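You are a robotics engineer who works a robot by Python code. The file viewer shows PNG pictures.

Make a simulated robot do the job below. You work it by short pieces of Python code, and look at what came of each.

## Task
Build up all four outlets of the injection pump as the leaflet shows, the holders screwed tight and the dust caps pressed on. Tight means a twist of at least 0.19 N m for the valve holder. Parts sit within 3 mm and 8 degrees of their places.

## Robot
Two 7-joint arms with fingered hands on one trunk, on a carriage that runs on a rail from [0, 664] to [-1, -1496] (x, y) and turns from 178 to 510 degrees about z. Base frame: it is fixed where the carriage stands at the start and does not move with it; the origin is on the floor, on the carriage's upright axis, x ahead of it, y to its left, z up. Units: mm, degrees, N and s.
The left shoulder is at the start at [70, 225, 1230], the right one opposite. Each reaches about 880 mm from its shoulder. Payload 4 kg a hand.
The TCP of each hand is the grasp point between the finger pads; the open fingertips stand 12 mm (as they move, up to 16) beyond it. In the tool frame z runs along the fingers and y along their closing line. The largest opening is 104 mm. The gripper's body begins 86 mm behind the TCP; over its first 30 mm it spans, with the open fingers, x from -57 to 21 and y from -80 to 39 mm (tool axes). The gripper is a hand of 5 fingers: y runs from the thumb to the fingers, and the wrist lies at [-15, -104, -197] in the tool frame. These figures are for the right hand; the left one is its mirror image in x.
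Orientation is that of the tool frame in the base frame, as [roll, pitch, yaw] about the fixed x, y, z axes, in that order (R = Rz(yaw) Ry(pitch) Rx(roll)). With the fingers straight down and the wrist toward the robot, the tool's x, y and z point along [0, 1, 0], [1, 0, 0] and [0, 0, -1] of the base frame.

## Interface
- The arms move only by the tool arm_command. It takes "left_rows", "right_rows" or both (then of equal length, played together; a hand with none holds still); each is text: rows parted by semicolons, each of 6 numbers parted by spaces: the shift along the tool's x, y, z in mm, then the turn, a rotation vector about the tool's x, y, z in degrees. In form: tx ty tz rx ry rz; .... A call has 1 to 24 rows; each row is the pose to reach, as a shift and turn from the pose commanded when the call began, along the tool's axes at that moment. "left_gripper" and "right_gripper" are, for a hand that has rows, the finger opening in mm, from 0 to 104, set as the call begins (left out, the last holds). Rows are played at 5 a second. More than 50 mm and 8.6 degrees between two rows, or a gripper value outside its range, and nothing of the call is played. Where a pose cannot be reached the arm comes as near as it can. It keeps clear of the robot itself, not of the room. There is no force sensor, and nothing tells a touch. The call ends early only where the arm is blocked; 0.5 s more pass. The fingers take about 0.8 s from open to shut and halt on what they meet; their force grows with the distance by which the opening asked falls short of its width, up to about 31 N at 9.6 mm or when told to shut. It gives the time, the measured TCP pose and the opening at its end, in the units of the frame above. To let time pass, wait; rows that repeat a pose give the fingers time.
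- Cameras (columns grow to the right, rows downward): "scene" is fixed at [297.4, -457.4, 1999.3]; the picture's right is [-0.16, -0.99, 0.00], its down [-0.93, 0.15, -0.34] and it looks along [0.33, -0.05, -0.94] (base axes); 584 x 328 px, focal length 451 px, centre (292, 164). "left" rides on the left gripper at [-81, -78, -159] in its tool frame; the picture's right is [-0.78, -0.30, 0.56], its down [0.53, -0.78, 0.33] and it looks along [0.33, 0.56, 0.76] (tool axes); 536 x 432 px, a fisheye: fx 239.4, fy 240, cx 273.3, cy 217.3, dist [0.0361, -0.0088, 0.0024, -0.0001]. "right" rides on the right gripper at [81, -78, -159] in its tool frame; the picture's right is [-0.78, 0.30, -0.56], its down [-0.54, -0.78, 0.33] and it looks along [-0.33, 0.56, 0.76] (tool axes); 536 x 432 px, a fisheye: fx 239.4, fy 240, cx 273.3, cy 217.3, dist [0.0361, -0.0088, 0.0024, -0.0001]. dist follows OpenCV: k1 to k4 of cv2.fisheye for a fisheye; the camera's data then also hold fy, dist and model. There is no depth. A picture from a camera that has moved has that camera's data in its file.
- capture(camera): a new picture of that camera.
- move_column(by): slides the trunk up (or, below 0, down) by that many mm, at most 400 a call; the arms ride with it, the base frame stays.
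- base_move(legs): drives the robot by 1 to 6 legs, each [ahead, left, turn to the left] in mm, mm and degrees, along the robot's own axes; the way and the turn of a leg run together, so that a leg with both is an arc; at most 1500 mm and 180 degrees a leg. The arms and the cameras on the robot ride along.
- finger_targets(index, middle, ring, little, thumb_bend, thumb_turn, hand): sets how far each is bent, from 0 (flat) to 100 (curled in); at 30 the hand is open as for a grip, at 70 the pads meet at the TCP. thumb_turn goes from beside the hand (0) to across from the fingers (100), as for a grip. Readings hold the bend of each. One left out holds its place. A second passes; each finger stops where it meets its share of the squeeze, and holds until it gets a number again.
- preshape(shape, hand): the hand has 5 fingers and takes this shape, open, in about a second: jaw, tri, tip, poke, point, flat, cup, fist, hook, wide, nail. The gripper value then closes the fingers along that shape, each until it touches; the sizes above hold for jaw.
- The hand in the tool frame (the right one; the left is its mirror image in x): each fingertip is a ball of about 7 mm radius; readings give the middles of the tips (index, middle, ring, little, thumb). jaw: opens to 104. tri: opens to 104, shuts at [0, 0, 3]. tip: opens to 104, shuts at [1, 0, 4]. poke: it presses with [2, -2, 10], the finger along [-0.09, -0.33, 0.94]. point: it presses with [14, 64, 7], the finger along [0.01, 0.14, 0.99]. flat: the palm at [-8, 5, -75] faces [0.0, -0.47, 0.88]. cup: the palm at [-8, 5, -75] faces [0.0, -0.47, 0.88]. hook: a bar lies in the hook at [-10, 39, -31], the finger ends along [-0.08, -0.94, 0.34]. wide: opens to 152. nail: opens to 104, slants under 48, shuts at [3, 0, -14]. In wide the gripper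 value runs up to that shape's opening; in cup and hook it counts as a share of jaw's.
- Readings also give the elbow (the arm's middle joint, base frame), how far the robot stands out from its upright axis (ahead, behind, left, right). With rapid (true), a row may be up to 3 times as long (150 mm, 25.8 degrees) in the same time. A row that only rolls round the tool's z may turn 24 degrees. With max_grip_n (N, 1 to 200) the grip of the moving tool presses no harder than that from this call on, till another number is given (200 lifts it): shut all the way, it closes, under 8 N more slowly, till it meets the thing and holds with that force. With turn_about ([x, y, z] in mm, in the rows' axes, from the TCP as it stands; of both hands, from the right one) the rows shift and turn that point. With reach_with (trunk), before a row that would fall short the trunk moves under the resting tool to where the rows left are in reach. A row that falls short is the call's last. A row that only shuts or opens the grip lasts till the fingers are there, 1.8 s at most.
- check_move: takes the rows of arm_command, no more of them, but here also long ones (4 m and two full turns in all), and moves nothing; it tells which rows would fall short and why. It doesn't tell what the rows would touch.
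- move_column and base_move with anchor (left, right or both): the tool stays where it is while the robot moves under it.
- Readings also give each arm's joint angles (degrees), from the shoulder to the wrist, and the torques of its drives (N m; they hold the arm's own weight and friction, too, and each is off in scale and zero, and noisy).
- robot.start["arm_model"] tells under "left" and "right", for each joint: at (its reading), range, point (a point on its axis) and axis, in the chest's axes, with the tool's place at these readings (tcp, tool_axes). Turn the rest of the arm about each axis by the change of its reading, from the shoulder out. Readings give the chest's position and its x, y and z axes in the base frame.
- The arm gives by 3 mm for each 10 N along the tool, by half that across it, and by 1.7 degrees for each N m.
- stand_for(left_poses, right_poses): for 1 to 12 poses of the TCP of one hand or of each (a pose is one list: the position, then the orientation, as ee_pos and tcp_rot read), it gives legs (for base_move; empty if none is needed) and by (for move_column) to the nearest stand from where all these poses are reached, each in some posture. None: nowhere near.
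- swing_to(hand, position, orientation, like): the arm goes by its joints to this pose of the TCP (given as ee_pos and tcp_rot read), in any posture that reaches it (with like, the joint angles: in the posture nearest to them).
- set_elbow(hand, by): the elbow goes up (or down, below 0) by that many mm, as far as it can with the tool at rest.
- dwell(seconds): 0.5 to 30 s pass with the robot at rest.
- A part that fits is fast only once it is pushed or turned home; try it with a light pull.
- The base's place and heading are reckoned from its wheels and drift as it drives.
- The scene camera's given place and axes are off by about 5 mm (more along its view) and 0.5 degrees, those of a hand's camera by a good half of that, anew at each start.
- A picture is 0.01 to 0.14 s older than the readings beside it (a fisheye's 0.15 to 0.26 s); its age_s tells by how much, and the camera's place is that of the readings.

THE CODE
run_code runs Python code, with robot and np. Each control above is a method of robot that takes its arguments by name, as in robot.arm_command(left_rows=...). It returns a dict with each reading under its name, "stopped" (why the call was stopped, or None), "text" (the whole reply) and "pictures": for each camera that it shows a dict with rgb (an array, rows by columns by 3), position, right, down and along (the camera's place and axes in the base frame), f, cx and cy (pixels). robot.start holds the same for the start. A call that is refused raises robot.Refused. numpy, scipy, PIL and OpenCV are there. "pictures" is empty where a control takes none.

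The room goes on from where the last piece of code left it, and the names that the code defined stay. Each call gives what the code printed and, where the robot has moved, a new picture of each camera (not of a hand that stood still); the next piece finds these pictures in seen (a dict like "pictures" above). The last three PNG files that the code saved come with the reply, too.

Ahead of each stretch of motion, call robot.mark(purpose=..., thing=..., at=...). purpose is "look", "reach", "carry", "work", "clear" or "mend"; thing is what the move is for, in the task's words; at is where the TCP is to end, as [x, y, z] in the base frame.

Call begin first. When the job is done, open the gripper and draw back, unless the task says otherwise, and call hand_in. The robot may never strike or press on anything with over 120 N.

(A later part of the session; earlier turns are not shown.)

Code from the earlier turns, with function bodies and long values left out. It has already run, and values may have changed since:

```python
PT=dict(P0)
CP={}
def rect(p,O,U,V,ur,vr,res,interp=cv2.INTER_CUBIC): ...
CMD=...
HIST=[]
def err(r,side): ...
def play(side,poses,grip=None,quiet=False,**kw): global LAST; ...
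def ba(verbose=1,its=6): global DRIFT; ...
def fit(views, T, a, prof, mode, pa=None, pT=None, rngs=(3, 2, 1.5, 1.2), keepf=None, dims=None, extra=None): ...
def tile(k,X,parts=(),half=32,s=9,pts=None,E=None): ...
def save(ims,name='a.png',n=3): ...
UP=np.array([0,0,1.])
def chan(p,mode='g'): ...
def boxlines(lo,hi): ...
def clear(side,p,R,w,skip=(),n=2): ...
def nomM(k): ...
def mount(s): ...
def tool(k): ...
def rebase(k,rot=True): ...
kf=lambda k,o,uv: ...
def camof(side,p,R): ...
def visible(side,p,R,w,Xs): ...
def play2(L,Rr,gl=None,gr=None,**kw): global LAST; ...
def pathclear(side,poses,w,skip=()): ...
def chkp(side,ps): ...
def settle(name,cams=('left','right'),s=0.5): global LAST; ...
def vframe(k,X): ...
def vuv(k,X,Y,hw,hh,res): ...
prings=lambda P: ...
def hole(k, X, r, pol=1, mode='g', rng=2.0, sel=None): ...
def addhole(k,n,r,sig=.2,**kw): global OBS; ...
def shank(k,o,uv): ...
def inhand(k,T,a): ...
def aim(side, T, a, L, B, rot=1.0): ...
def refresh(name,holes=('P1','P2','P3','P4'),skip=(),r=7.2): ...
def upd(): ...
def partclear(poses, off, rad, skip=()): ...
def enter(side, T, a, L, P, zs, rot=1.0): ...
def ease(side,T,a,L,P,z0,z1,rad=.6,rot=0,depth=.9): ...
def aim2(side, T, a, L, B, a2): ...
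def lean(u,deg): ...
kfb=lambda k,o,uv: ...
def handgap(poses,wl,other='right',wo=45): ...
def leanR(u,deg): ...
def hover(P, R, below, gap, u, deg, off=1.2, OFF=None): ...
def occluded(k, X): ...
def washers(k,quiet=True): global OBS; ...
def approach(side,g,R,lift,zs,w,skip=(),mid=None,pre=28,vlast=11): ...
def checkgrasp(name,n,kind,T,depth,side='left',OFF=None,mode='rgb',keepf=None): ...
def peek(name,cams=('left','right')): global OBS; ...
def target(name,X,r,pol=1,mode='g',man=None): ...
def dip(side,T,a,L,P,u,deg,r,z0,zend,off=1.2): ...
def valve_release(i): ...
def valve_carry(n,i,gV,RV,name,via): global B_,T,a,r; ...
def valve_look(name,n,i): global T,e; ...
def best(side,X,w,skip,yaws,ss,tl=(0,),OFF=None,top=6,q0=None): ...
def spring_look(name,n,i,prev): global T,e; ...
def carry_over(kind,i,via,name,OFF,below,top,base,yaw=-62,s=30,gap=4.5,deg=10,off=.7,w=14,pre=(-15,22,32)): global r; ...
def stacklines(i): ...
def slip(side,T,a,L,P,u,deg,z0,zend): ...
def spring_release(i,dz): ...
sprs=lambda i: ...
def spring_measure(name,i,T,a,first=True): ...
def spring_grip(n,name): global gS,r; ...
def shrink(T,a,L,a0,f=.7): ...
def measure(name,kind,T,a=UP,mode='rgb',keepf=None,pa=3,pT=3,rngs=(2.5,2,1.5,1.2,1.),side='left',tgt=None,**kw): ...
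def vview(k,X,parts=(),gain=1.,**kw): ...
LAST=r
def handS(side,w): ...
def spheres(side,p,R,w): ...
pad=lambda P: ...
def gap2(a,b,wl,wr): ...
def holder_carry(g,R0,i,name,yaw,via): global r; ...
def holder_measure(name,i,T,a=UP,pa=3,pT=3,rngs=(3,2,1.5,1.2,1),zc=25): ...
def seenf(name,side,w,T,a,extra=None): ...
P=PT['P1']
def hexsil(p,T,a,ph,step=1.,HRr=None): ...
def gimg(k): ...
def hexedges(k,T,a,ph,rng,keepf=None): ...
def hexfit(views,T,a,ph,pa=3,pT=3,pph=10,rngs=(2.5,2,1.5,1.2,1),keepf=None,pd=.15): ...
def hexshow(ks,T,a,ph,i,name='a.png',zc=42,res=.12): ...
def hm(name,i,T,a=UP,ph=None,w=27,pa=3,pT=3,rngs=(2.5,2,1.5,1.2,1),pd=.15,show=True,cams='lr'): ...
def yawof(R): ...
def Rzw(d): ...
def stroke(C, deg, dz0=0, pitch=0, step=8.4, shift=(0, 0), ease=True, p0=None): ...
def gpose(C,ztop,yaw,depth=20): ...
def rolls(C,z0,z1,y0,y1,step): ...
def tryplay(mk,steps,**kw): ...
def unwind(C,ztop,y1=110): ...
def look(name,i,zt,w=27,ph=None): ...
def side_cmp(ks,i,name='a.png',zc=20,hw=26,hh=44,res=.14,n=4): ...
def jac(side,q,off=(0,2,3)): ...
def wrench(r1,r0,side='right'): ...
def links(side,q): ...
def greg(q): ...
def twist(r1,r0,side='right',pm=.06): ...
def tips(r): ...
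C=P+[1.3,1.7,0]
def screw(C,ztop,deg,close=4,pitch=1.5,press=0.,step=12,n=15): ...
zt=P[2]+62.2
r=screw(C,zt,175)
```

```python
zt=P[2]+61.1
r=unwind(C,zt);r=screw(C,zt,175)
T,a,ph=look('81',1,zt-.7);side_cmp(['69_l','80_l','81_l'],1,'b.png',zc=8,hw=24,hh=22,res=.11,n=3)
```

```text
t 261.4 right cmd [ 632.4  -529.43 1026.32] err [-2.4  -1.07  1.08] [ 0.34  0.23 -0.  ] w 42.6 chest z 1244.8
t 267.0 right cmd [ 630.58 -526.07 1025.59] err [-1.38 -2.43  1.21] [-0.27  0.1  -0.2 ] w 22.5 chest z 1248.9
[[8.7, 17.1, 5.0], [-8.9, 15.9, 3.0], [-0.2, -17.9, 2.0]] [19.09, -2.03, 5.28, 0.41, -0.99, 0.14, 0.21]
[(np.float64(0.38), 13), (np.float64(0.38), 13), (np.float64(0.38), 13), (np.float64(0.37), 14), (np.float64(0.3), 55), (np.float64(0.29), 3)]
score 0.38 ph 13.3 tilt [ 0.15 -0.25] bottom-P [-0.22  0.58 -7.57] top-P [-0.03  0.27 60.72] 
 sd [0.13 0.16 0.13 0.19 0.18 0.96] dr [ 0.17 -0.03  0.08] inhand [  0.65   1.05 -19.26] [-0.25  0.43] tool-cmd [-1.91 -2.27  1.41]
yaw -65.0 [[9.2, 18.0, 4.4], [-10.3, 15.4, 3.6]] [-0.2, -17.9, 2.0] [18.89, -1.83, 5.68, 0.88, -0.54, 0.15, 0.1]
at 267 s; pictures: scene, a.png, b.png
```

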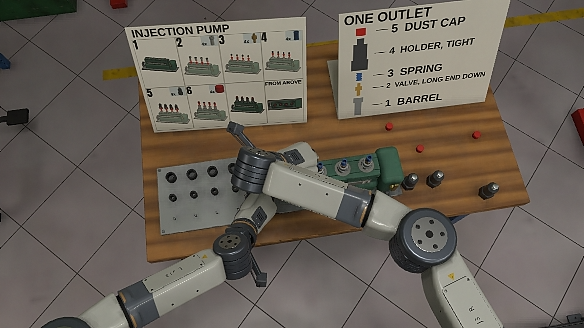

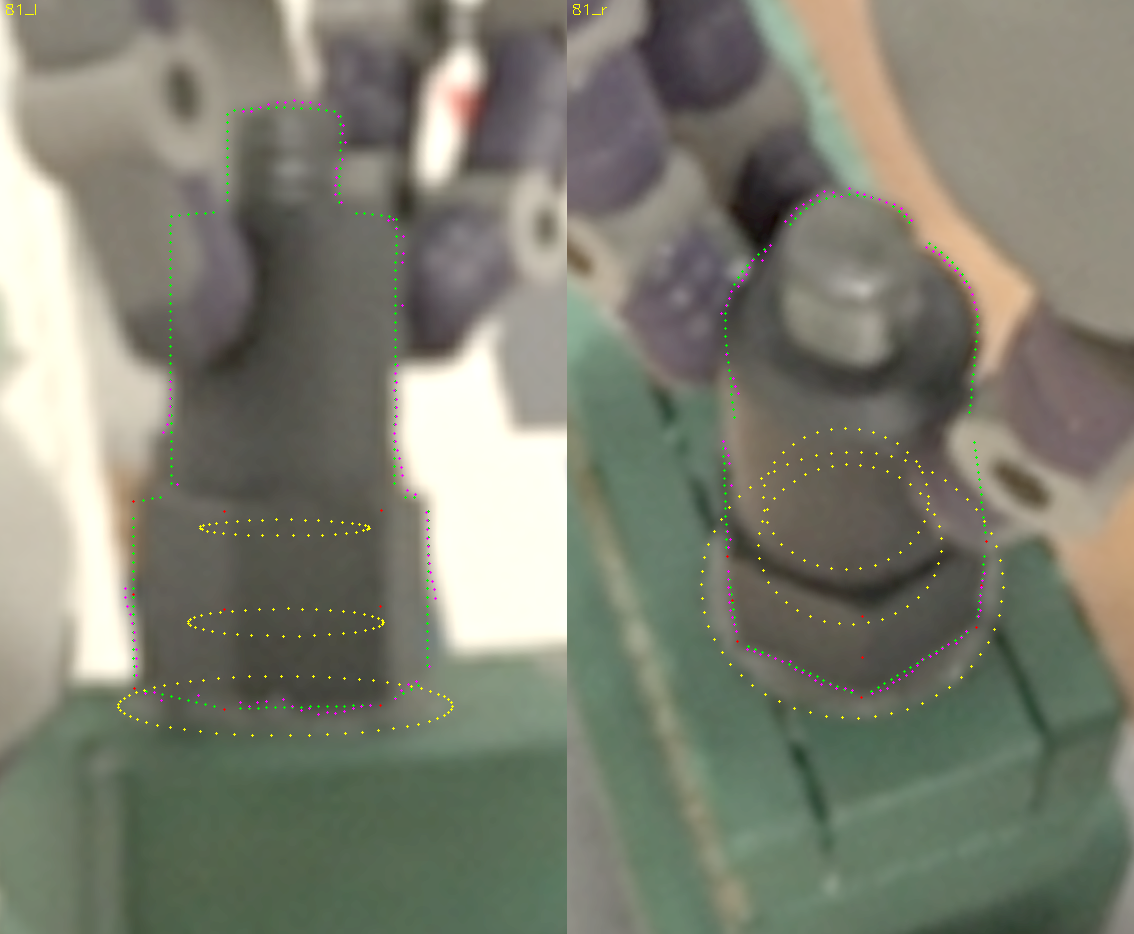

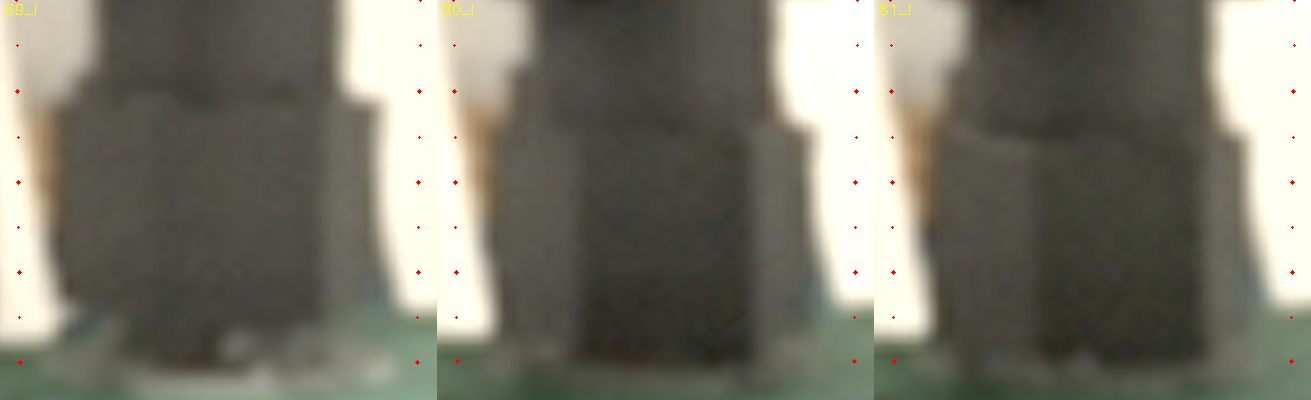

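```python
def look(name,i,zt,w=27,ph=None,show=False):
    settle(name);washers(name+'_l');washers(name+'_r');ba(0)
    o=hm(name,i,np.array([*PT['P%d'%i][:2],zt]),UP,ph,w=w,pa=.3,pT=[.7,.7,2],show=show);print('yaw %.1f'%yawof(CMD['right'][1]),tips(LAST),LAST['right_joint torques']);return o
zt=P[2]+60.6;C=P+[1.6,1.8,0]
r=unwind(C,zt);r=screw(C,zt,175)
T,a,ph=look('82',1,zt-.7);side_cmp(['69_l','81_l','82_l'],1,'b.png',zc=8,hw=24,hh=22,res=.11,n=3)
```

```text
t 271.1 right cmd [ 632.7  -529.33 1025.82] err [-1.5  -0.97  0.78] [0.18 0.38 0.2 ] w 42.0 chest z 1255.2
t 276.1 right cmd [ 630.88 -525.97 1025.09] err [-0.98 -2.53  0.11] [ 0.04 -0.31 -0.1 ] w 21.8 chest z 1253.3
[[9.0, 17.8, 4.5], [-8.6, 18.5, 3.1], [0.1, -16.9, 2.7]] [18.54, -1.92, 5.14, 0.61, -1.04, 0.38, 0.22]
[(np.float64(0.31), 55), (np.float64(0.35), 17), (np.float64(0.36), 26), (np.float64(0.36), 26), (np.float64(0.32), 50), (np.float64(0.31), 52)]
score 0.36 ph 25.9 tilt [-0.19 -0.01] bottom-P [ 0.05  0.35 -8.65] top-P [-0.18  0.34 59.65] 
 sd [0.13 0.16 0.11 0.2  0.18 1.02] dr [ 0.05 -0.02  0.19] inhand [  0.05   1.72 -19.1 ] [0.13 0.03] tool-cmd [-1.93 -1.33  1.  ]
yaw -65.0 [[9.0, 17.8, 4.5], [-8.6, 18.5, 3.1], [0.1, -16.9, 2.7]] [18.88, -1.85, 5.27, 0.5, -0.89, 0.43, 0.24]
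at 277 s; pictures: scene, b.png
```

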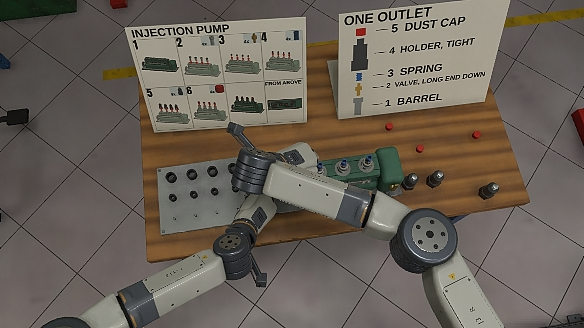

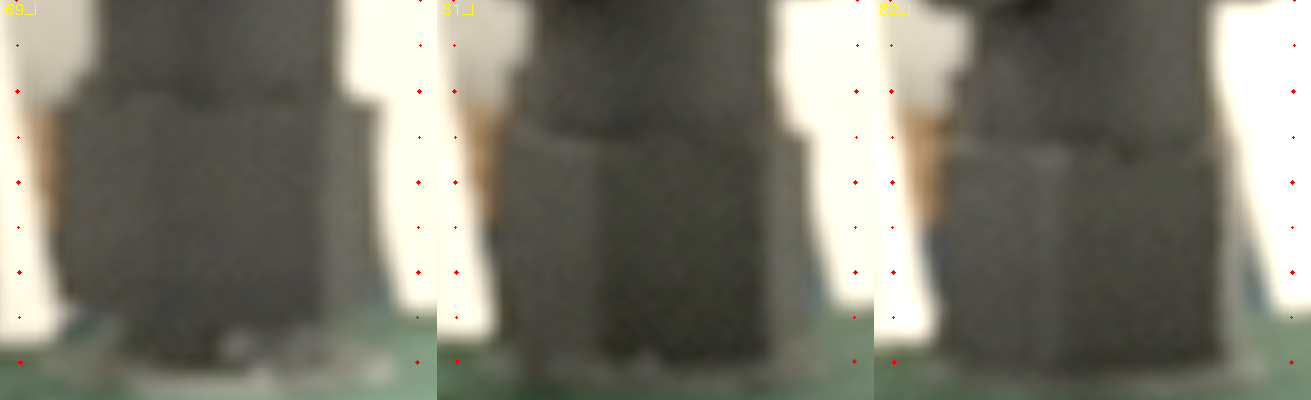

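```python
zt=P[2]+59.6
r=unwind(C,zt);r=screw(C,zt,175)
T,a,ph=look('83',1,zt-.7);side_cmp(['69_l','82_l','83_l'],1,'b.png',zc=8,hw=24,hh=22,res=.11,n=3)
```

```text
t 280.4 right cmd [ 632.7  -529.33 1024.82] err [-2.3  -2.17  1.08] [ 0.27  0.42 -0.  ] w 41.4 chest z 1257.0
t 285.6 right cmd [ 630.88 -525.97 1024.09] err [-0.98 -2.33  0.21] [-0.4  -0.08  0.1 ] w 19.2 chest z 1256.9
[[9.6, 15.5, 4.5], [-9.3, 17.2, 5.0], [-1.5, -18.9, 2.2]] [19.22, -2.71, 6.24, 0.51, -0.73, 0.52, 0.27]
[(np.float64(0.34), 9), (np.float64(0.34), 9), (np.float64(0.34), 9), (np.float64(0.34), 23), (np.float64(0.43), 38), (np.float64(0.43), 38)]
score 0.43 ph 38.3 tilt [-0.08 -0.22] bottom-P [ 0.16  0.16 -9.35] top-P [ 0.06 -0.1  58.95] 
 sd [0.13 0.16 0.09 0.19 0.18 0.92] dr [ 0.11 -0.01  0.16] inhand [  0.49   0.84 -19.95] [-0.32  0.51] tool-cmd [-1.82 -2.84  0.47]
yaw -65.0 [[9.6, 15.5, 4.5], [-9.3, 17.2, 5.0], [-1.3, -18.9, 2.6]] [19.88, -2.05, 6.01, 0.59, -0.67, 0.49, 0.2]
at 286 s; pictures: scene, right, b.png
```

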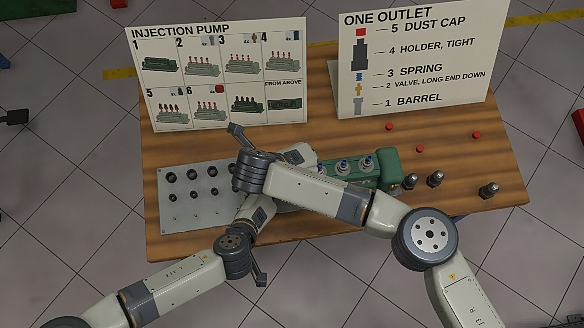

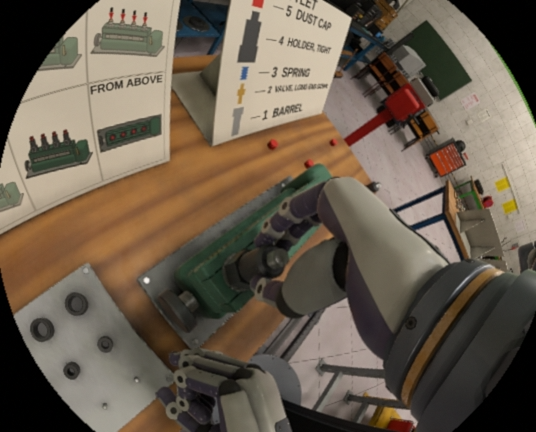

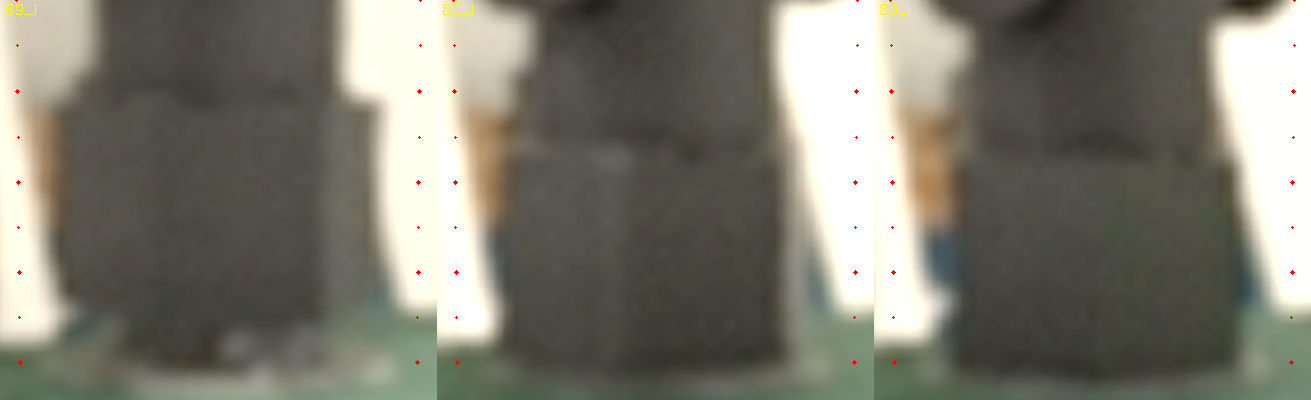

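```python
zt=P[2]+58.9
r=unwind(C,zt);r=screw(C,zt,100,n=16)
T,a,ph=look('84',1,zt-.4);side_cmp(['69_l','83_l','84_l'],1,'b.png',zc=8,hw=24,hh=22,res=.11,n=3)
```

```text
t 290.0 right cmd [ 632.7  -529.33 1024.12] err [-2.1  -1.87  0.38] [ 0.31  0.32 -0.1 ] w 43.0 chest z 1258.0
t 293.9 right cmd [ 630.03 -528.14 1023.7 ] err [  3.17 -11.16  -0.9 ] [-0.18 -0.13 -0.5 ] w 17.6 chest z 1255.5
[[7.4, 16.3, 2.4], [-9.5, 7.2, -0.3], [-4.8, -11.1, -0.2]] [17.72, -9.78, 11.2, 3.55, 0.77, 3.22, 0.66]
[(np.float64(0.47), 23), (np.float64(0.48), 23), (np.float64(0.47), 23), (np.float64(0.47), 23), (np.float64(0.35), 49), (np.float64(0.35), 51)]
score 0.48 ph 23.1 tilt [0.26 0.18] bottom-P [-0.44  0.12 -8.97] top-P [-0.13  0.34 59.33] 
 sd [0.19 0.12 0.1  0.15 0.19 0.81] dr [-0.09  0.1   0.13] inhand [ 11.72  -1.46 -22.91] [-0.07  0.39] tool-cmd [  3.06 -12.05  -1.69]
yaw 10.0 [[7.4, 16.3, 2.4], [-9.5, 7.2, -0.3], [-4.8, -11.1, -0.2]] [17.68, -10.17, 11.63, 4.07, 0.9, 3.27, 0.69]
at 294 s; pictures: scene, right, b.png
```

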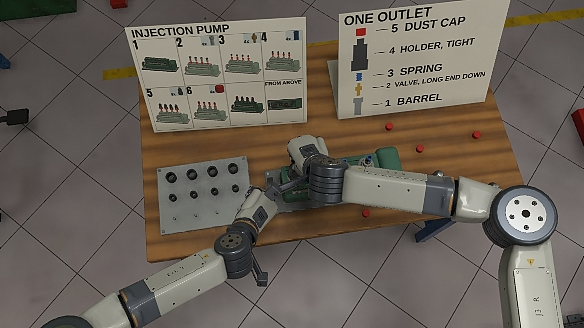

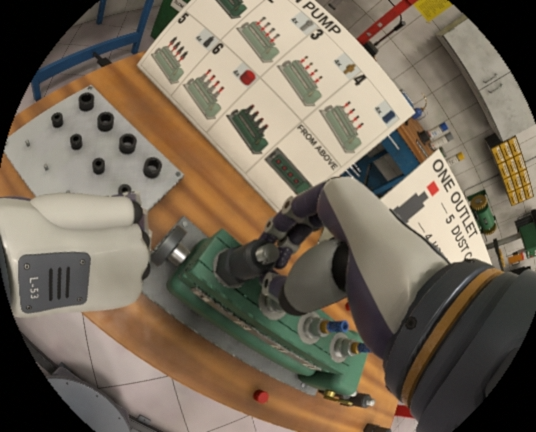

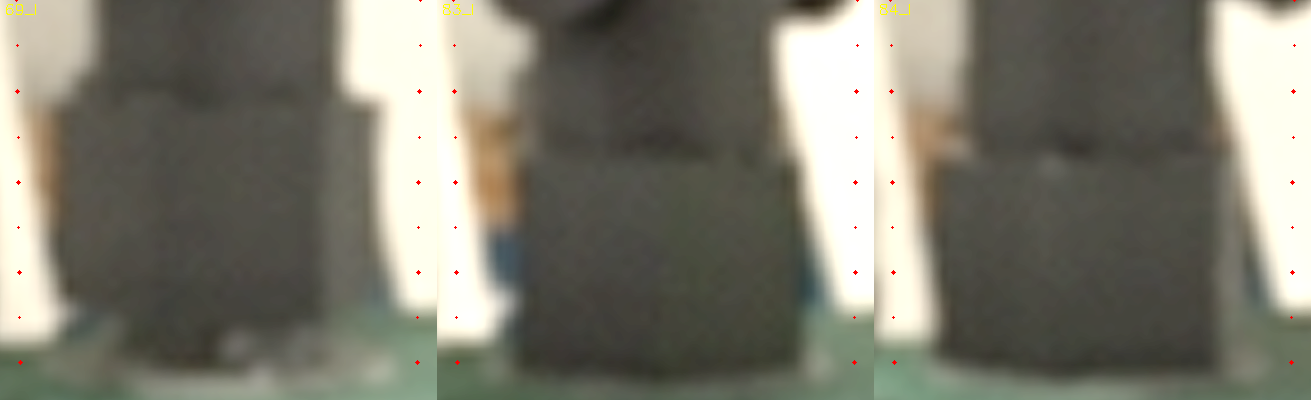

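```python
r84=LAST;zt=P[2]+59.1
robot.mark(purpose='reach',thing='valve holder',at=list(gpose(C,zt,10)[0]))
r0=play('right',[gpose(C,zt,10)]*2,grip=42);print(tips(r0));twist(r84,r0)
T,a,ph=look('85',1,zt,w=42,show=True);rb=LAST;twist(r84,rb);print(r0['right_joint torques'])
```

```text
t 296.1 right cmd [ 630.03 -528.14 1024.32] err [-0.43 -1.06 -0.52] [-0.17  0.38 -0.2 ] w 44.0 chest z 1256.1
[[8.0, 27.8, 4.0], [-10.0, 28.2, 3.1], [0.1, -28.7, 2.8]]
F tool [15.3 -2.2 -1.1] M [-0.02 -0.03] cw twist 0.16 +- 0.05 d [-0.2  -9.44  3.88  4.97  1.47  3.07  0.65] res [-0.35  0.32  0.25 -0.18  0.04  0.01 -0.01]
[(np.float64(0.44), 23), (np.float64(0.44), 23), (np.float64(0.44), 23), (np.float64(0.44), 23), (np.float64(0.45), 24), (np.float64(0.37), 49)]
score 0.45 ph 23.8 tilt [ 0.15 -0.25] bottom-P [-0.37  0.37 -8.85] top-P [-0.19  0.07 59.45] 
 sd [0.18 0.11 0.1  0.16 0.19 0.88] dr [-0.06 -0.02  0.08] inhand [  0.55   0.36 -20.85] [-0.22 -0.27] tool-cmd [-0.84 -1.52 -0.14]
yaw 10.0 [[8.0, 27.8, 4.0], [-10.0, 28.2, 3.1], [0.1, -28.7, 2.8]] [18.12, -0.65, 7.61, -0.82, -0.63, 0.23, 0.02]
F tool [15.4 -2.4 -1.1] M [-0.02 -0.02] cw twist 0.19 +- 0.05 d [-0.44 -9.52  4.02  4.89  1.53  3.04  0.67] res [-0.15  0.38  0.11 -0.06  0.03  0.02 -0.  ]
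[17.88, -0.73, 7.75, -0.9, -0.57, 0.2, 0.04]
at 297 s; pictures: scene, right, a.png
```

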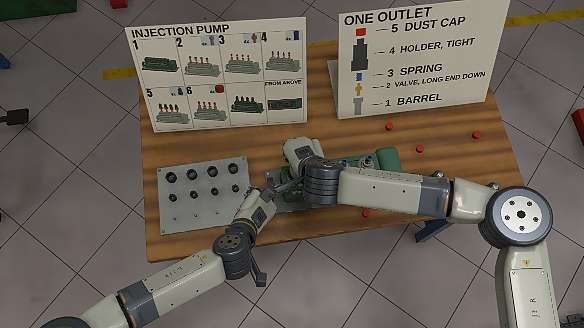

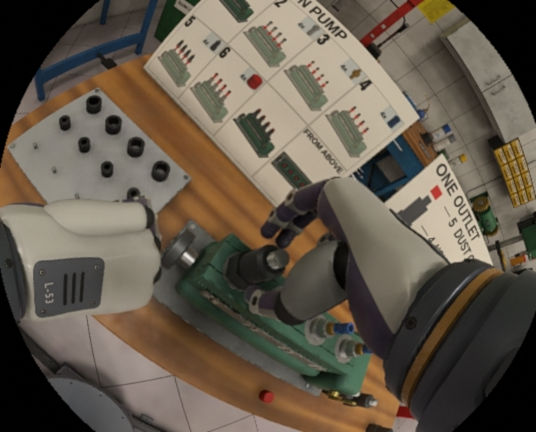

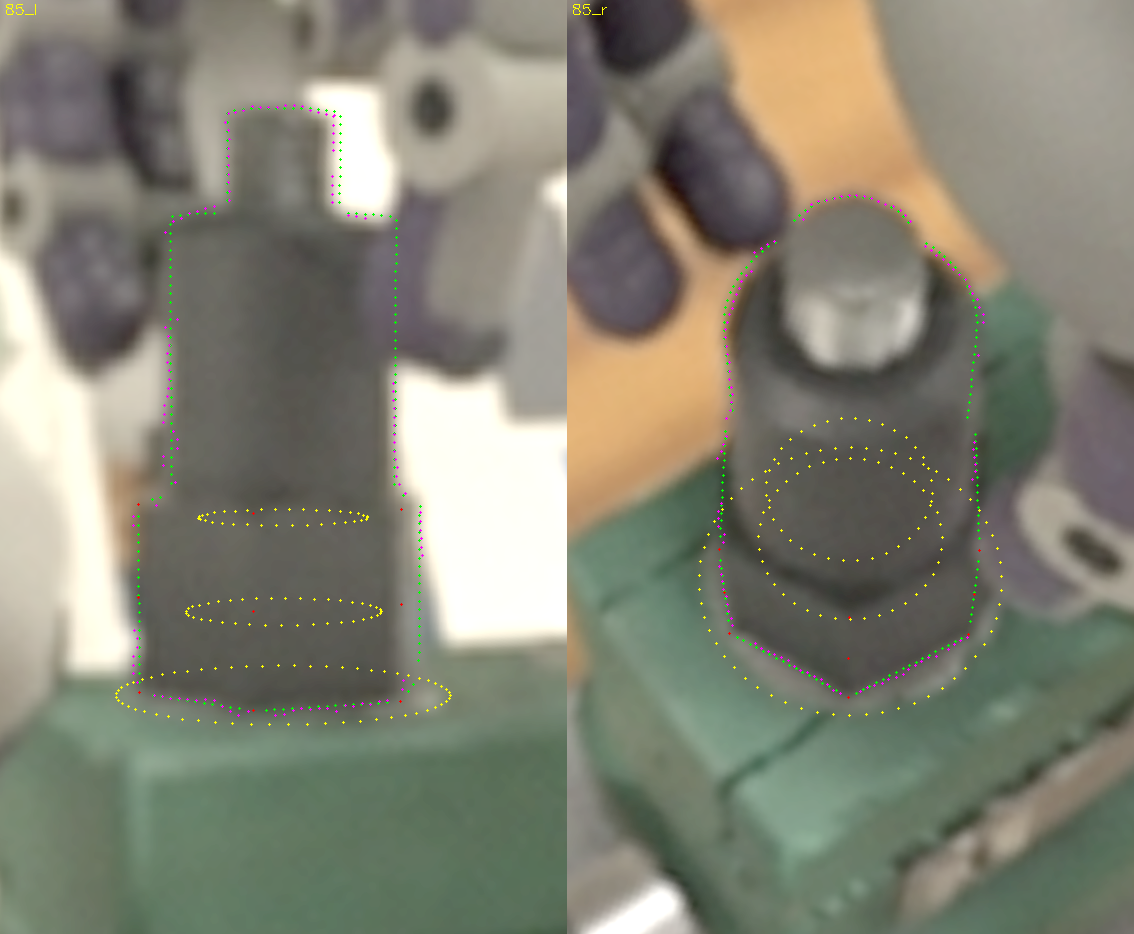

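```python
robot.mark(purpose='work',thing='valve holder',at=list(gpose(C,zt,-10)[0]))
r=play('right',[gpose(C,zt,10)]*4,grip=0,max_grip_n=24);print(tips(r));twist(r,rb)
for y in(4,-2,-8):
    r=play('right',[gpose(C,zt,y)]);print(y,tips(r));tw=twist(r,rb)
    if tw>.36 or np.linalg.norm(err(r,'right')[0])>6:break
T,a,ph=look('86',1,zt,ph=20);twist(LAST,rb)
```

```text
t 298.7 right cmd [ 630.03 -528.14 1024.32] err [-0.63 -1.46 -0.82] [-0.17  0.38 -0.2 ] w 20.5 chest z 1256.1
[[10.4, 16.3, 3.3], [-8.7, 15.5, 3.2], [-0.1, -17.8, 1.7]]
F tool [ 0.7  0.5 -1.5] M [-0. -0.] cw twist 0.05 +- 0.05 d [ 0.99 -0.4   0.76 -0.1  -0.14  0.22  0.08] res [-0.07  0.12  0.03  0.02 -0.    0.    0.  ]
t 299.4 right cmd [ 629.98 -527.94 1024.32] err [-0.68 -0.76 -0.62] [-0.03  0.4   0.1 ] w 19.6 chest z 1256.5
4 [[9.7, 15.4, 2.9], [-8.3, 17.4, 2.9], [-1.4, -18.3, 2.1]]
F tool [-1.3  0.4 -2.3] M [-0.    0.01] cw twist 0.06 +- 0.05 d [ 1.    0.87  0.78 -0.73 -0.32 -0.23  0.02] res [ 0.38  0.02 -0.25  0.13 -0.01  0.02  0.  ]
t 300.1 right cmd [ 629.96 -527.74 1024.32] err [-0.56  1.44 -0.82] [0.21 0.19 0.3 ] w 19.5 chest z 1256.5
-2 [[10.9, 14.6, 2.9], [-9.3, 16.7, 4.4], [-3.5, -18.7, 2.2]]
F tool [-3.   0.2 -2.2] M [-0.01 -0.  ] cw twist 0.18 +- 0.05 d [ 1.42  1.54 -0.12 -1.02 -0.35 -0.73  0.05] res [-0.14  0.35  0.09  0.04  0.    0.01  0.  ]
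t 300.8 right cmd [ 629.95 -527.54 1024.32] err [-0.45  1.64 -1.02] [-0.07  0.21  0.3 ] w 19.1 chest z 1253.7
-8 [[10.9, 14.6, 2.9], [-9.3, 16.7, 4.4], [-4.0, -18.5, 2.5]]
F tool [-3.3 -0.1 -0.4] M [-0.03 -0.  ] cw twist 0.41 +- 0.05 d [-0.14  1.46 -0.73 -1.05 -0.02 -1.04  0.19] res [ 0.23  0.58 -0.11  0.15  0.02  0.04  0.  ]
score 0.42 ph 19.0 tilt [0.37 0.05] bottom-P [-0.9   0.66 -8.61] top-P [-0.46  0.72 59.69] 
 sd [0.19 0.14 0.12 0.16 0.19 0.94] dr [0.19 0.01 0.  ] inhand [ -0.31   0.36 -21.41] [0.08 0.19] tool-cmd [-1.   -0.52 -0.47]
yaw -8.0 [[8.4, 16.1, 3.9], [-9.3, 16.7, 4.4], [-3.1, -17.6, 2.1]] [18.25, 1.72, 6.35, -1.31, -0.58, -0.84, 0.14]
F tool [-4.  -0.6 -0.2] M [ 0.01 -0.02] cw twist 0.32 +- 0.05 d [ 0.13  2.37 -1.26 -0.49  0.05 -1.07  0.12] res [-0.26 -0.22  0.21 -0.26  0.02 -0.02 -0.01]
at 301 s; pictures: scene, right
```

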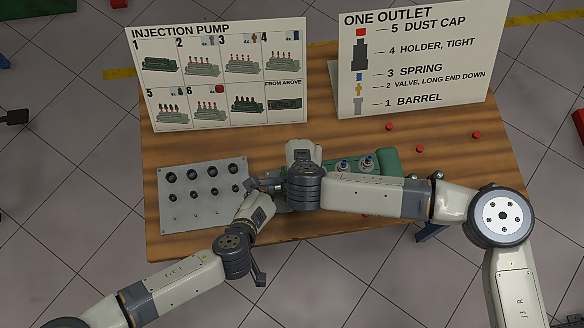

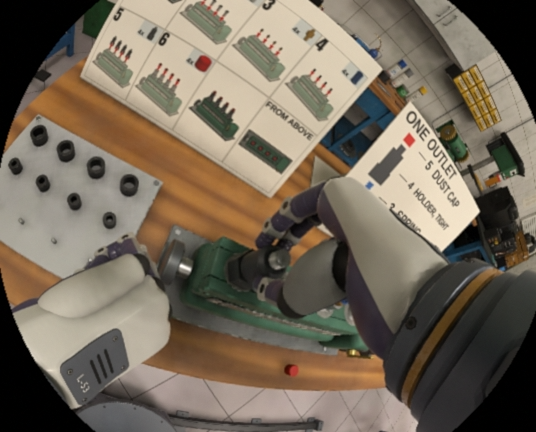

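```python
rl=[HIST[-1][2],LAST]
robot.mark(purpose='clear',thing='valve holder',at=list(CMD['right'][0]))
r0=play('right',[CMD['right']]*2,grip=42);print(tips(r0),r0['right_tcp_rot'],[x['right_tcp_rot'] for x in rl]);[twist(x,r0) for x in rl]
peek('87');T,a,ph=hm('87',1,T,UP,ph,w=42,pa=.3,pT=[.7,.7,2])
```

```text
t 302.8 right cmd [ 629.95 -527.54 1024.32] err [-0.95 -1.96  0.08] [-0.07  0.21  0.1 ] w 42.5 chest z 1253.7
[[8.6, 28.1, 4.6], [-9.1, 28.0, 3.9], [-1.4, -30.1, 2.7]] [-179.8, 0.1, 82.1] [[-179.8, 0.1, 82.3], [-179.8, 0.0, 82.3]]
F tool [-2.8 -0.2 -0.6] M [-0.    0.02] cw twist 0.32 +- 0.05 d [-0.01  1.5  -0.45 -0.94  0.03 -0.82  0.15] res [ 0.18  0.16 -0.16  0.22 -0.02  0.01  0.01]
F tool [-3.5 -0.7 -0.4] M [0.03 0.  ] cw twist 0.23 +- 0.05 d [ 0.26  2.41 -0.98 -0.38  0.1  -0.85  0.08] res [-0.32 -0.63  0.16 -0.19 -0.02 -0.04 -0.  ]
left tool-cmd [ 1.12 -0.04  0.57]
right tool-cmd [-1.43 -1.8  -0.53]
score 0.46 ph 18.2 tilt [0.12 0.19] bottom-P [-0.93  0.66 -8.68] top-P [-0.79  0.89 59.62] 
 sd [0.16 0.14 0.11 0.16 0.17 0.92] dr [ 0.24  0.06 -0.  ] inhand [  1.16   0.25 -21.4 ] [ 0.14 -0.15] tool-cmd [-1.43 -1.8  -0.53]
at 303 s; pictures: scene, right, a.png
```

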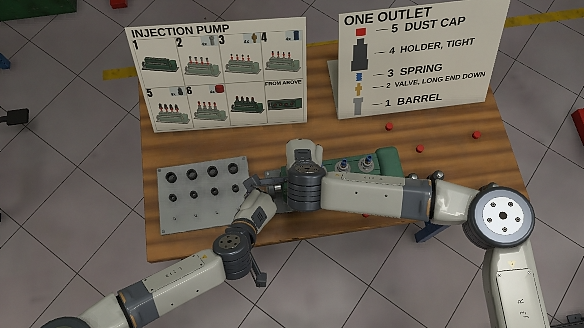

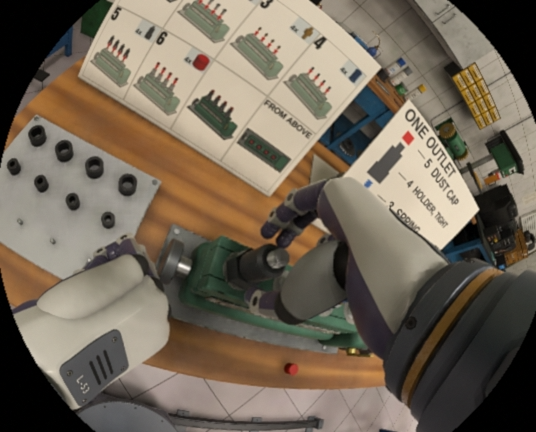

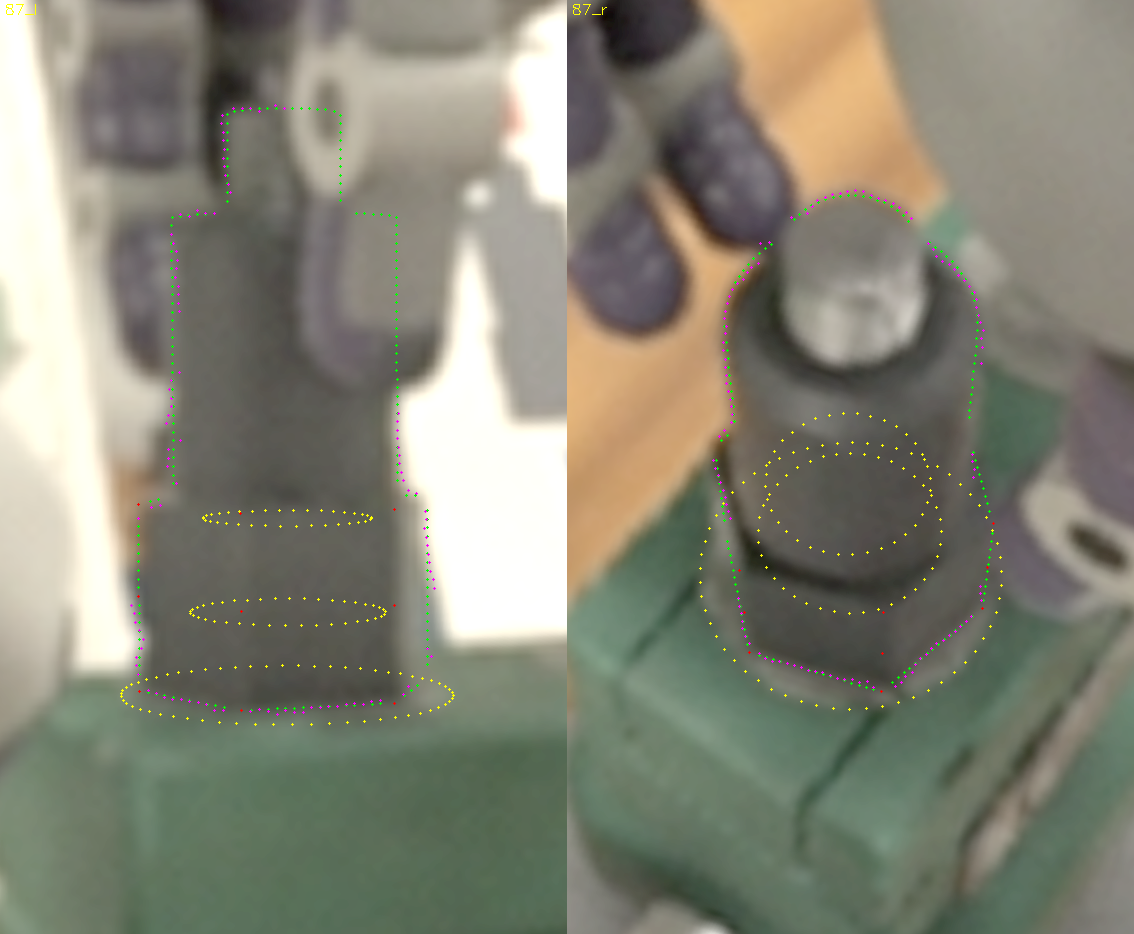

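```python
def snug(C,zt,rb,n=28,first=15,goal=.42,maxn=4):
    y=yawof(CMD['right'][1]);robot.mark(purpose='work',thing='valve holder',at=list(gpose(C,zt,y-22)[0]))
    r=play('right',[gpose(C,zt,y)]*4+[gpose(C,zt,y-first*s) for s in(.33,.67,1)],grip=0,max_grip_n=n);y-=first;out=[r];print(tips(r));tw=twist(r,rb)
    for j in range(maxn):
        if tw>goal or np.linalg.norm(err(r,'right')[0][:2])>6:break
        y-=4;r=play('right',[gpose(C,zt,y)]);out.append(r);print(round(y),tips(r));tw=twist(r,rb)
    robot.mark(purpose='clear',thing='valve holder',at=list(CMD['right'][0]))
    r0=play('right',[CMD['right']]*2,grip=42);print('same-pose check');[twist(x,r0) for x in out[-2:]];return out
out=snug(C,zt,r0)
peek('88');T,a,ph=hm('88',1,T,UP,ph,w=42,pa=.3,pT=[.7,.7,2],show=False);side_cmp(['85_l','87_l','88_l'],1,'b.png',zc=8,hw=24,hh=22,res=.11,n=3)
```

```text
t 305.4 right cmd [ 630.04 -527.05 1024.32] err [-0.94 -0.45 -0.72] [0.12 0.28 0.4 ] w 18.9 chest z 1253.7
[[9.9, 16.1, 2.9], [-10.2, 18.1, 3.3], [-5.1, -16.7, 2.0]]
F tool [-1.4  1.8 -2.3] M [-0.01 -0.01] cw twist 0.14 +- 0.05 d [ 1.83  1.25 -0.07 -1.01 -0.53 -0.48  0.1 ] res [-0.28  0.3   0.2  -0.01 -0.    0.   -0.  ]
t 306.0 right cmd [ 630.08 -526.92 1024.32] err [-1.18 -0.38 -0.82] [-0.13  0.4   0.5 ] w 18.6 chest z 1254.0
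-27 [[9.9, 16.1, 2.9], [-10.2, 18.1, 3.3], [-5.0, -16.4, 1.5]]
F tool [-2.5  1.3 -3. ] M [-0.   -0.05] cw twist 0.30 +- 0.05 d [ 1.54  2.31  0.02 -0.48 -0.55 -0.82  0.22] res [ 0.21 -0.39  0.05 -0.6   0.08  0.01 -0.01]
t 306.6 right cmd [ 630.13 -526.8  1024.32] err [-0.93  1.2  -0.32] [-0.03  0.14  0.5 ] w 18.4 chest z 1254.0
-31 [[9.9, 16.1, 2.9], [-7.7, 19.1, 3.3], [-2.0, -15.8, 1.7]]
F tool [-2.3  1.1 -2.2] M [ 0.01 -0.04] cw twist 0.33 +- 0.05 d [ 1.42  2.29 -0.3  -0.34 -0.32 -0.76  0.24] res [-0.22 -0.59  0.21 -0.56  0.03 -0.02 -0.01]
t 307.4 right cmd [ 630.19 -526.68 1024.32] err [-0.39  1.38 -1.52] [0.14 0.03 0.5 ] w 18.8 chest z 1252.7
-35 [[8.5, 15.5, 3.0], [-9.5, 17.4, 3.1], [11.3, -10.7, 1.0]]
F tool [-9.8 -2.7 -3.3] M [-0.01 -0.03] cw twist 0.14 +- 0.05 d [ 0.62  1.4  -1.17  0.78  0.8  -2.05 -0.23] res [-0.51  0.3   0.41 -0.2   0.01 -0.01 -0.01]
t 308.2 right cmd [ 630.26 -526.57 1024.32] err [ 5.44 -4.63  0.38] [-0.34 -0.11 -0.4 ] w 9.3 chest z 1249.7
-39 [[8.5, 10.0, 3.0], [-10.7, 9.4, 2.0], [16.1, 8.7, -7.5]]
F tool [ -5.1 -10.2  -0.6] M [-0.01  0.  ] cw twist 0.09 +- 0.05 d [-1.55 -4.7   0.57  3.28  2.29 -0.39 -0.23] res [-0.69  0.51  0.45  0.14 -0.04 -0.02 -0.  ]
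t 309.9 right cmd [ 630.26 -526.57 1024.32] err [19.24 -7.63  6.68] [ 0.18 -1.19 -1.81] w 43.9 chest z 1249.9
same-pose check
F tool [ 15.5  28.3 -12.3] M [ 0.02 -0.05] cw twist 0.65 +- 0.05 d [ 14.36  12.21   1.52 -10.47  -7.65   0.83   1.56] res [-0.01 -1.06  0.08 -0.81  0.06 -0.02 -0.02]
F tool [ 21.2  19.1 -10.5] M [0.02 0.02] cw twist 0.61 +- 0.05 d [12.19  6.11  3.26 -7.97 -6.16  2.49  1.56] res [ 0.19 -0.38 -0.22  0.06 -0.01 -0.01  0.  ]
left tool-cmd [ 5.2  -0.71 -2.38]
right tool-cmd [18.04 -8.2   6.59]
score 0.42 ph 15.1 tilt [ 0.07 -0.08] bottom-P [-0.55  1.01 -8.33] top-P [-0.47  0.91 59.97] 
 sd [0.19 0.17 0.13 0.2  0.19 0.96] dr [-0.15  0.24  0.25] inhand [ -7.22 -18.44 -15.03] [0.84 0.91] tool-cmd [18.04 -8.2   6.59]
at 310 s; pictures: scene, right, left, b.png
```

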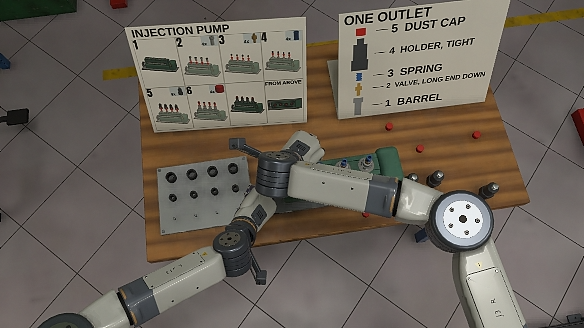

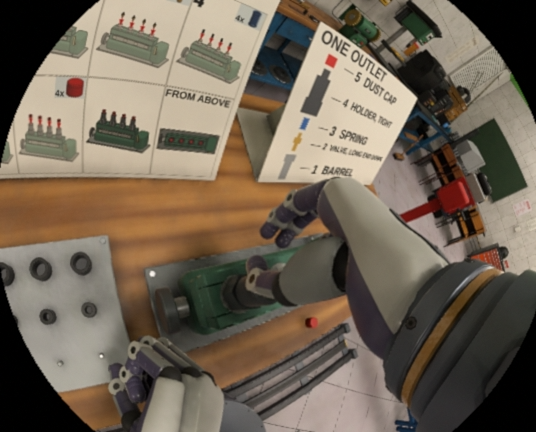

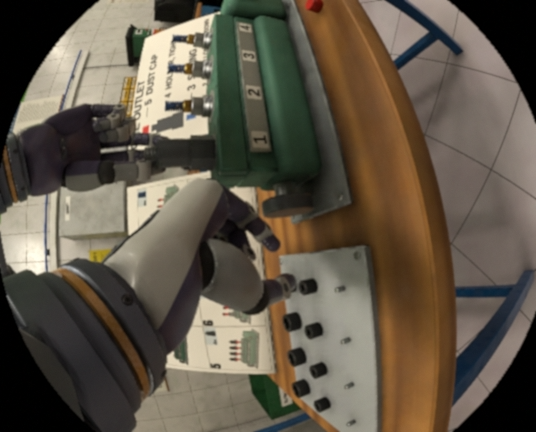

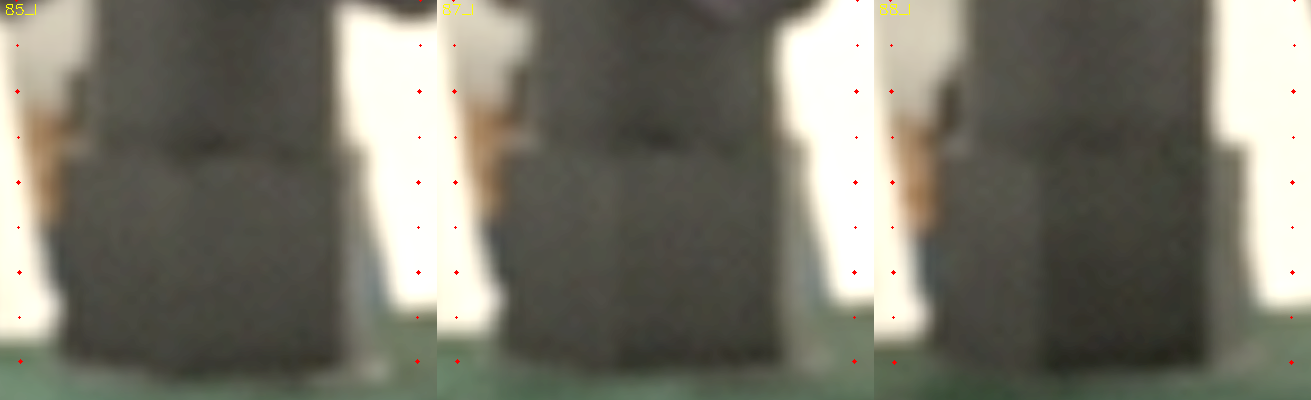

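```python
print(LAST['right_fingertips'],LAST['right_bend'],LAST['right_ee_pos'],LAST['right_tcp_rot'],LAST['right_joint torques'],CMD['right'][0])
p,R=tool('88_r');print(p,[np.round(p+R@t-P,1) for t in tips(LAST)])
ims=[]
for k in['88_l','88_r']:
    X=P+[5,0,45];d,U,V=vframe(k,X);im=rect(CP[k],X,U,V,(-55,55),(-65,60),.17).astype(float);ims.append(np.clip((im/255)**.6*255*1.2,0,255).astype(np.uint8))
save(ims)
```

```text
[[9.1, 27.7, 4.2], [-9.0, 27.5, 4.0], [-25.0, -6.3, -56.6], [-36.1, -8.3, -61.4], [7.9, -6.1, -2.6]] [54.0, 54.0, 95.0, 96.0, 68.0, 96.0] [649.5, -534.2, 1031.0] [179.2, -0.9, 49.2] [4.25, -11.5, 4.64, 10.32, 7.77, -2.87, -1.73] [ 630.26 -526.57 1024.32]
[ 648.31 -534.77 1030.91] [array([ 45. , -16.6,  42. ]), array([ 33. , -30.2,  41.9]), array([18.6,  4.6, 48.3])]
at 310 s; pictures: a.png
```

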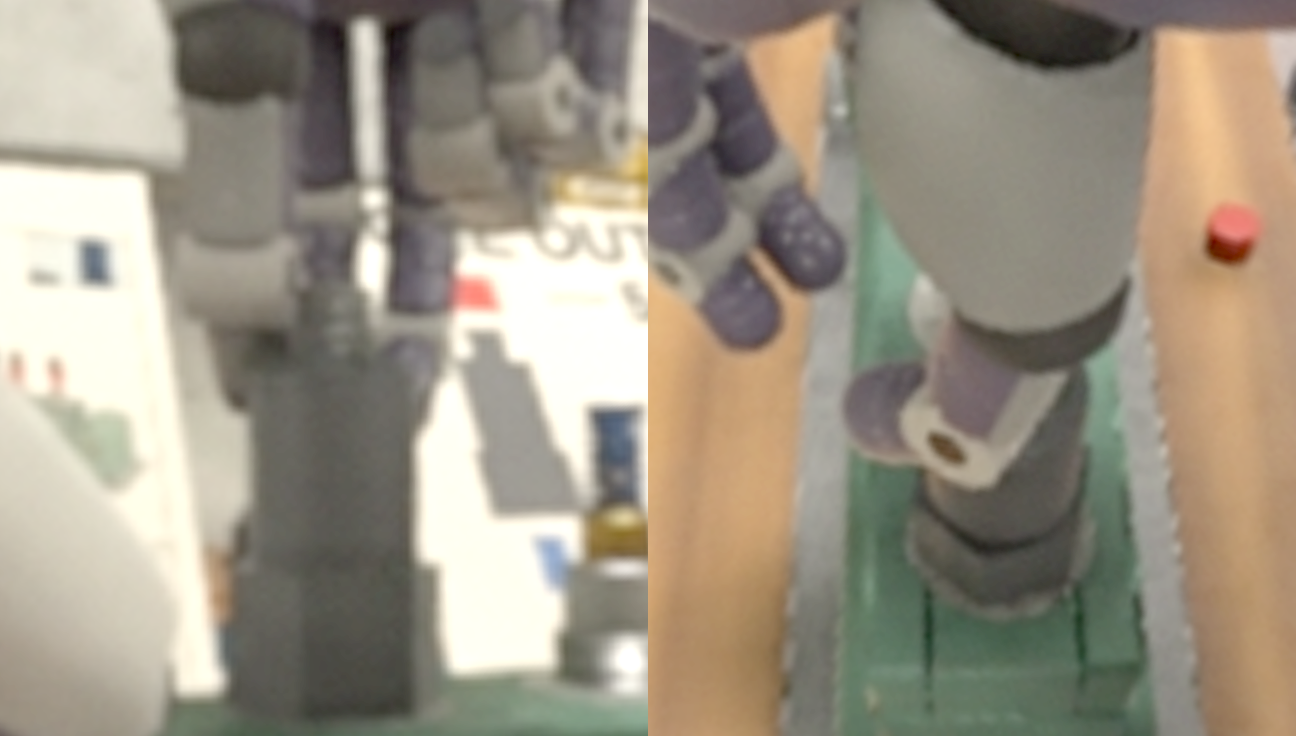

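```python
p,R=CMD['right'];tg=p+[42,-16,45]
robot.mark(purpose='mend',thing='valve holder',at=list(tg))
r=play('right',[(p+d,R) for d in([19,-8,8],[33,-13,20],[40,-15,35],[42,-16,45])]);print(tips(r),r['right_joint torques'])
settle('89');washers('89_l');washers('89_r');ba(0)
T,a,ph=hm('89',1,np.array([*P[:2],P[2]+59.5]),UP,ph,w=42,pa=1,pT=[1,1,2]);side_cmp(['85_l','88_l','89_l'],1,'b.png',zc=8,hw=24,hh=22,res=.11,n=3)
```

```text
t 312.0 right cmd [ 672.26 -542.57 1069.32] err [-1.26 -0.63  0.18] [-0.16  0.13 -0.2 ] w 41.5 chest z 1255.1
[[9.1, 27.7, 4.2], [-9.0, 27.5, 4.0], [-0.8, -28.8, 3.3]] [18.73, -0.38, 5.83, -0.36, -0.73, -0.12, 0.07]
score 0.52 ph 14.1 tilt [ 0.44 -0.34] bottom-P [-0.59  0.97 -9.4 ] top-P [-0.07  0.56 58.89] 
 sd [0.21 0.15 0.1  0.22 0.28 1.28] dr [-0.37  0.13  0.06] inhand [-14.74 -41.36  24.65] [-0.24  0.47] tool-cmd [-1.05 -0.65 -0.35]
at 312 s; pictures: scene, right, left, a.png, b.png
```

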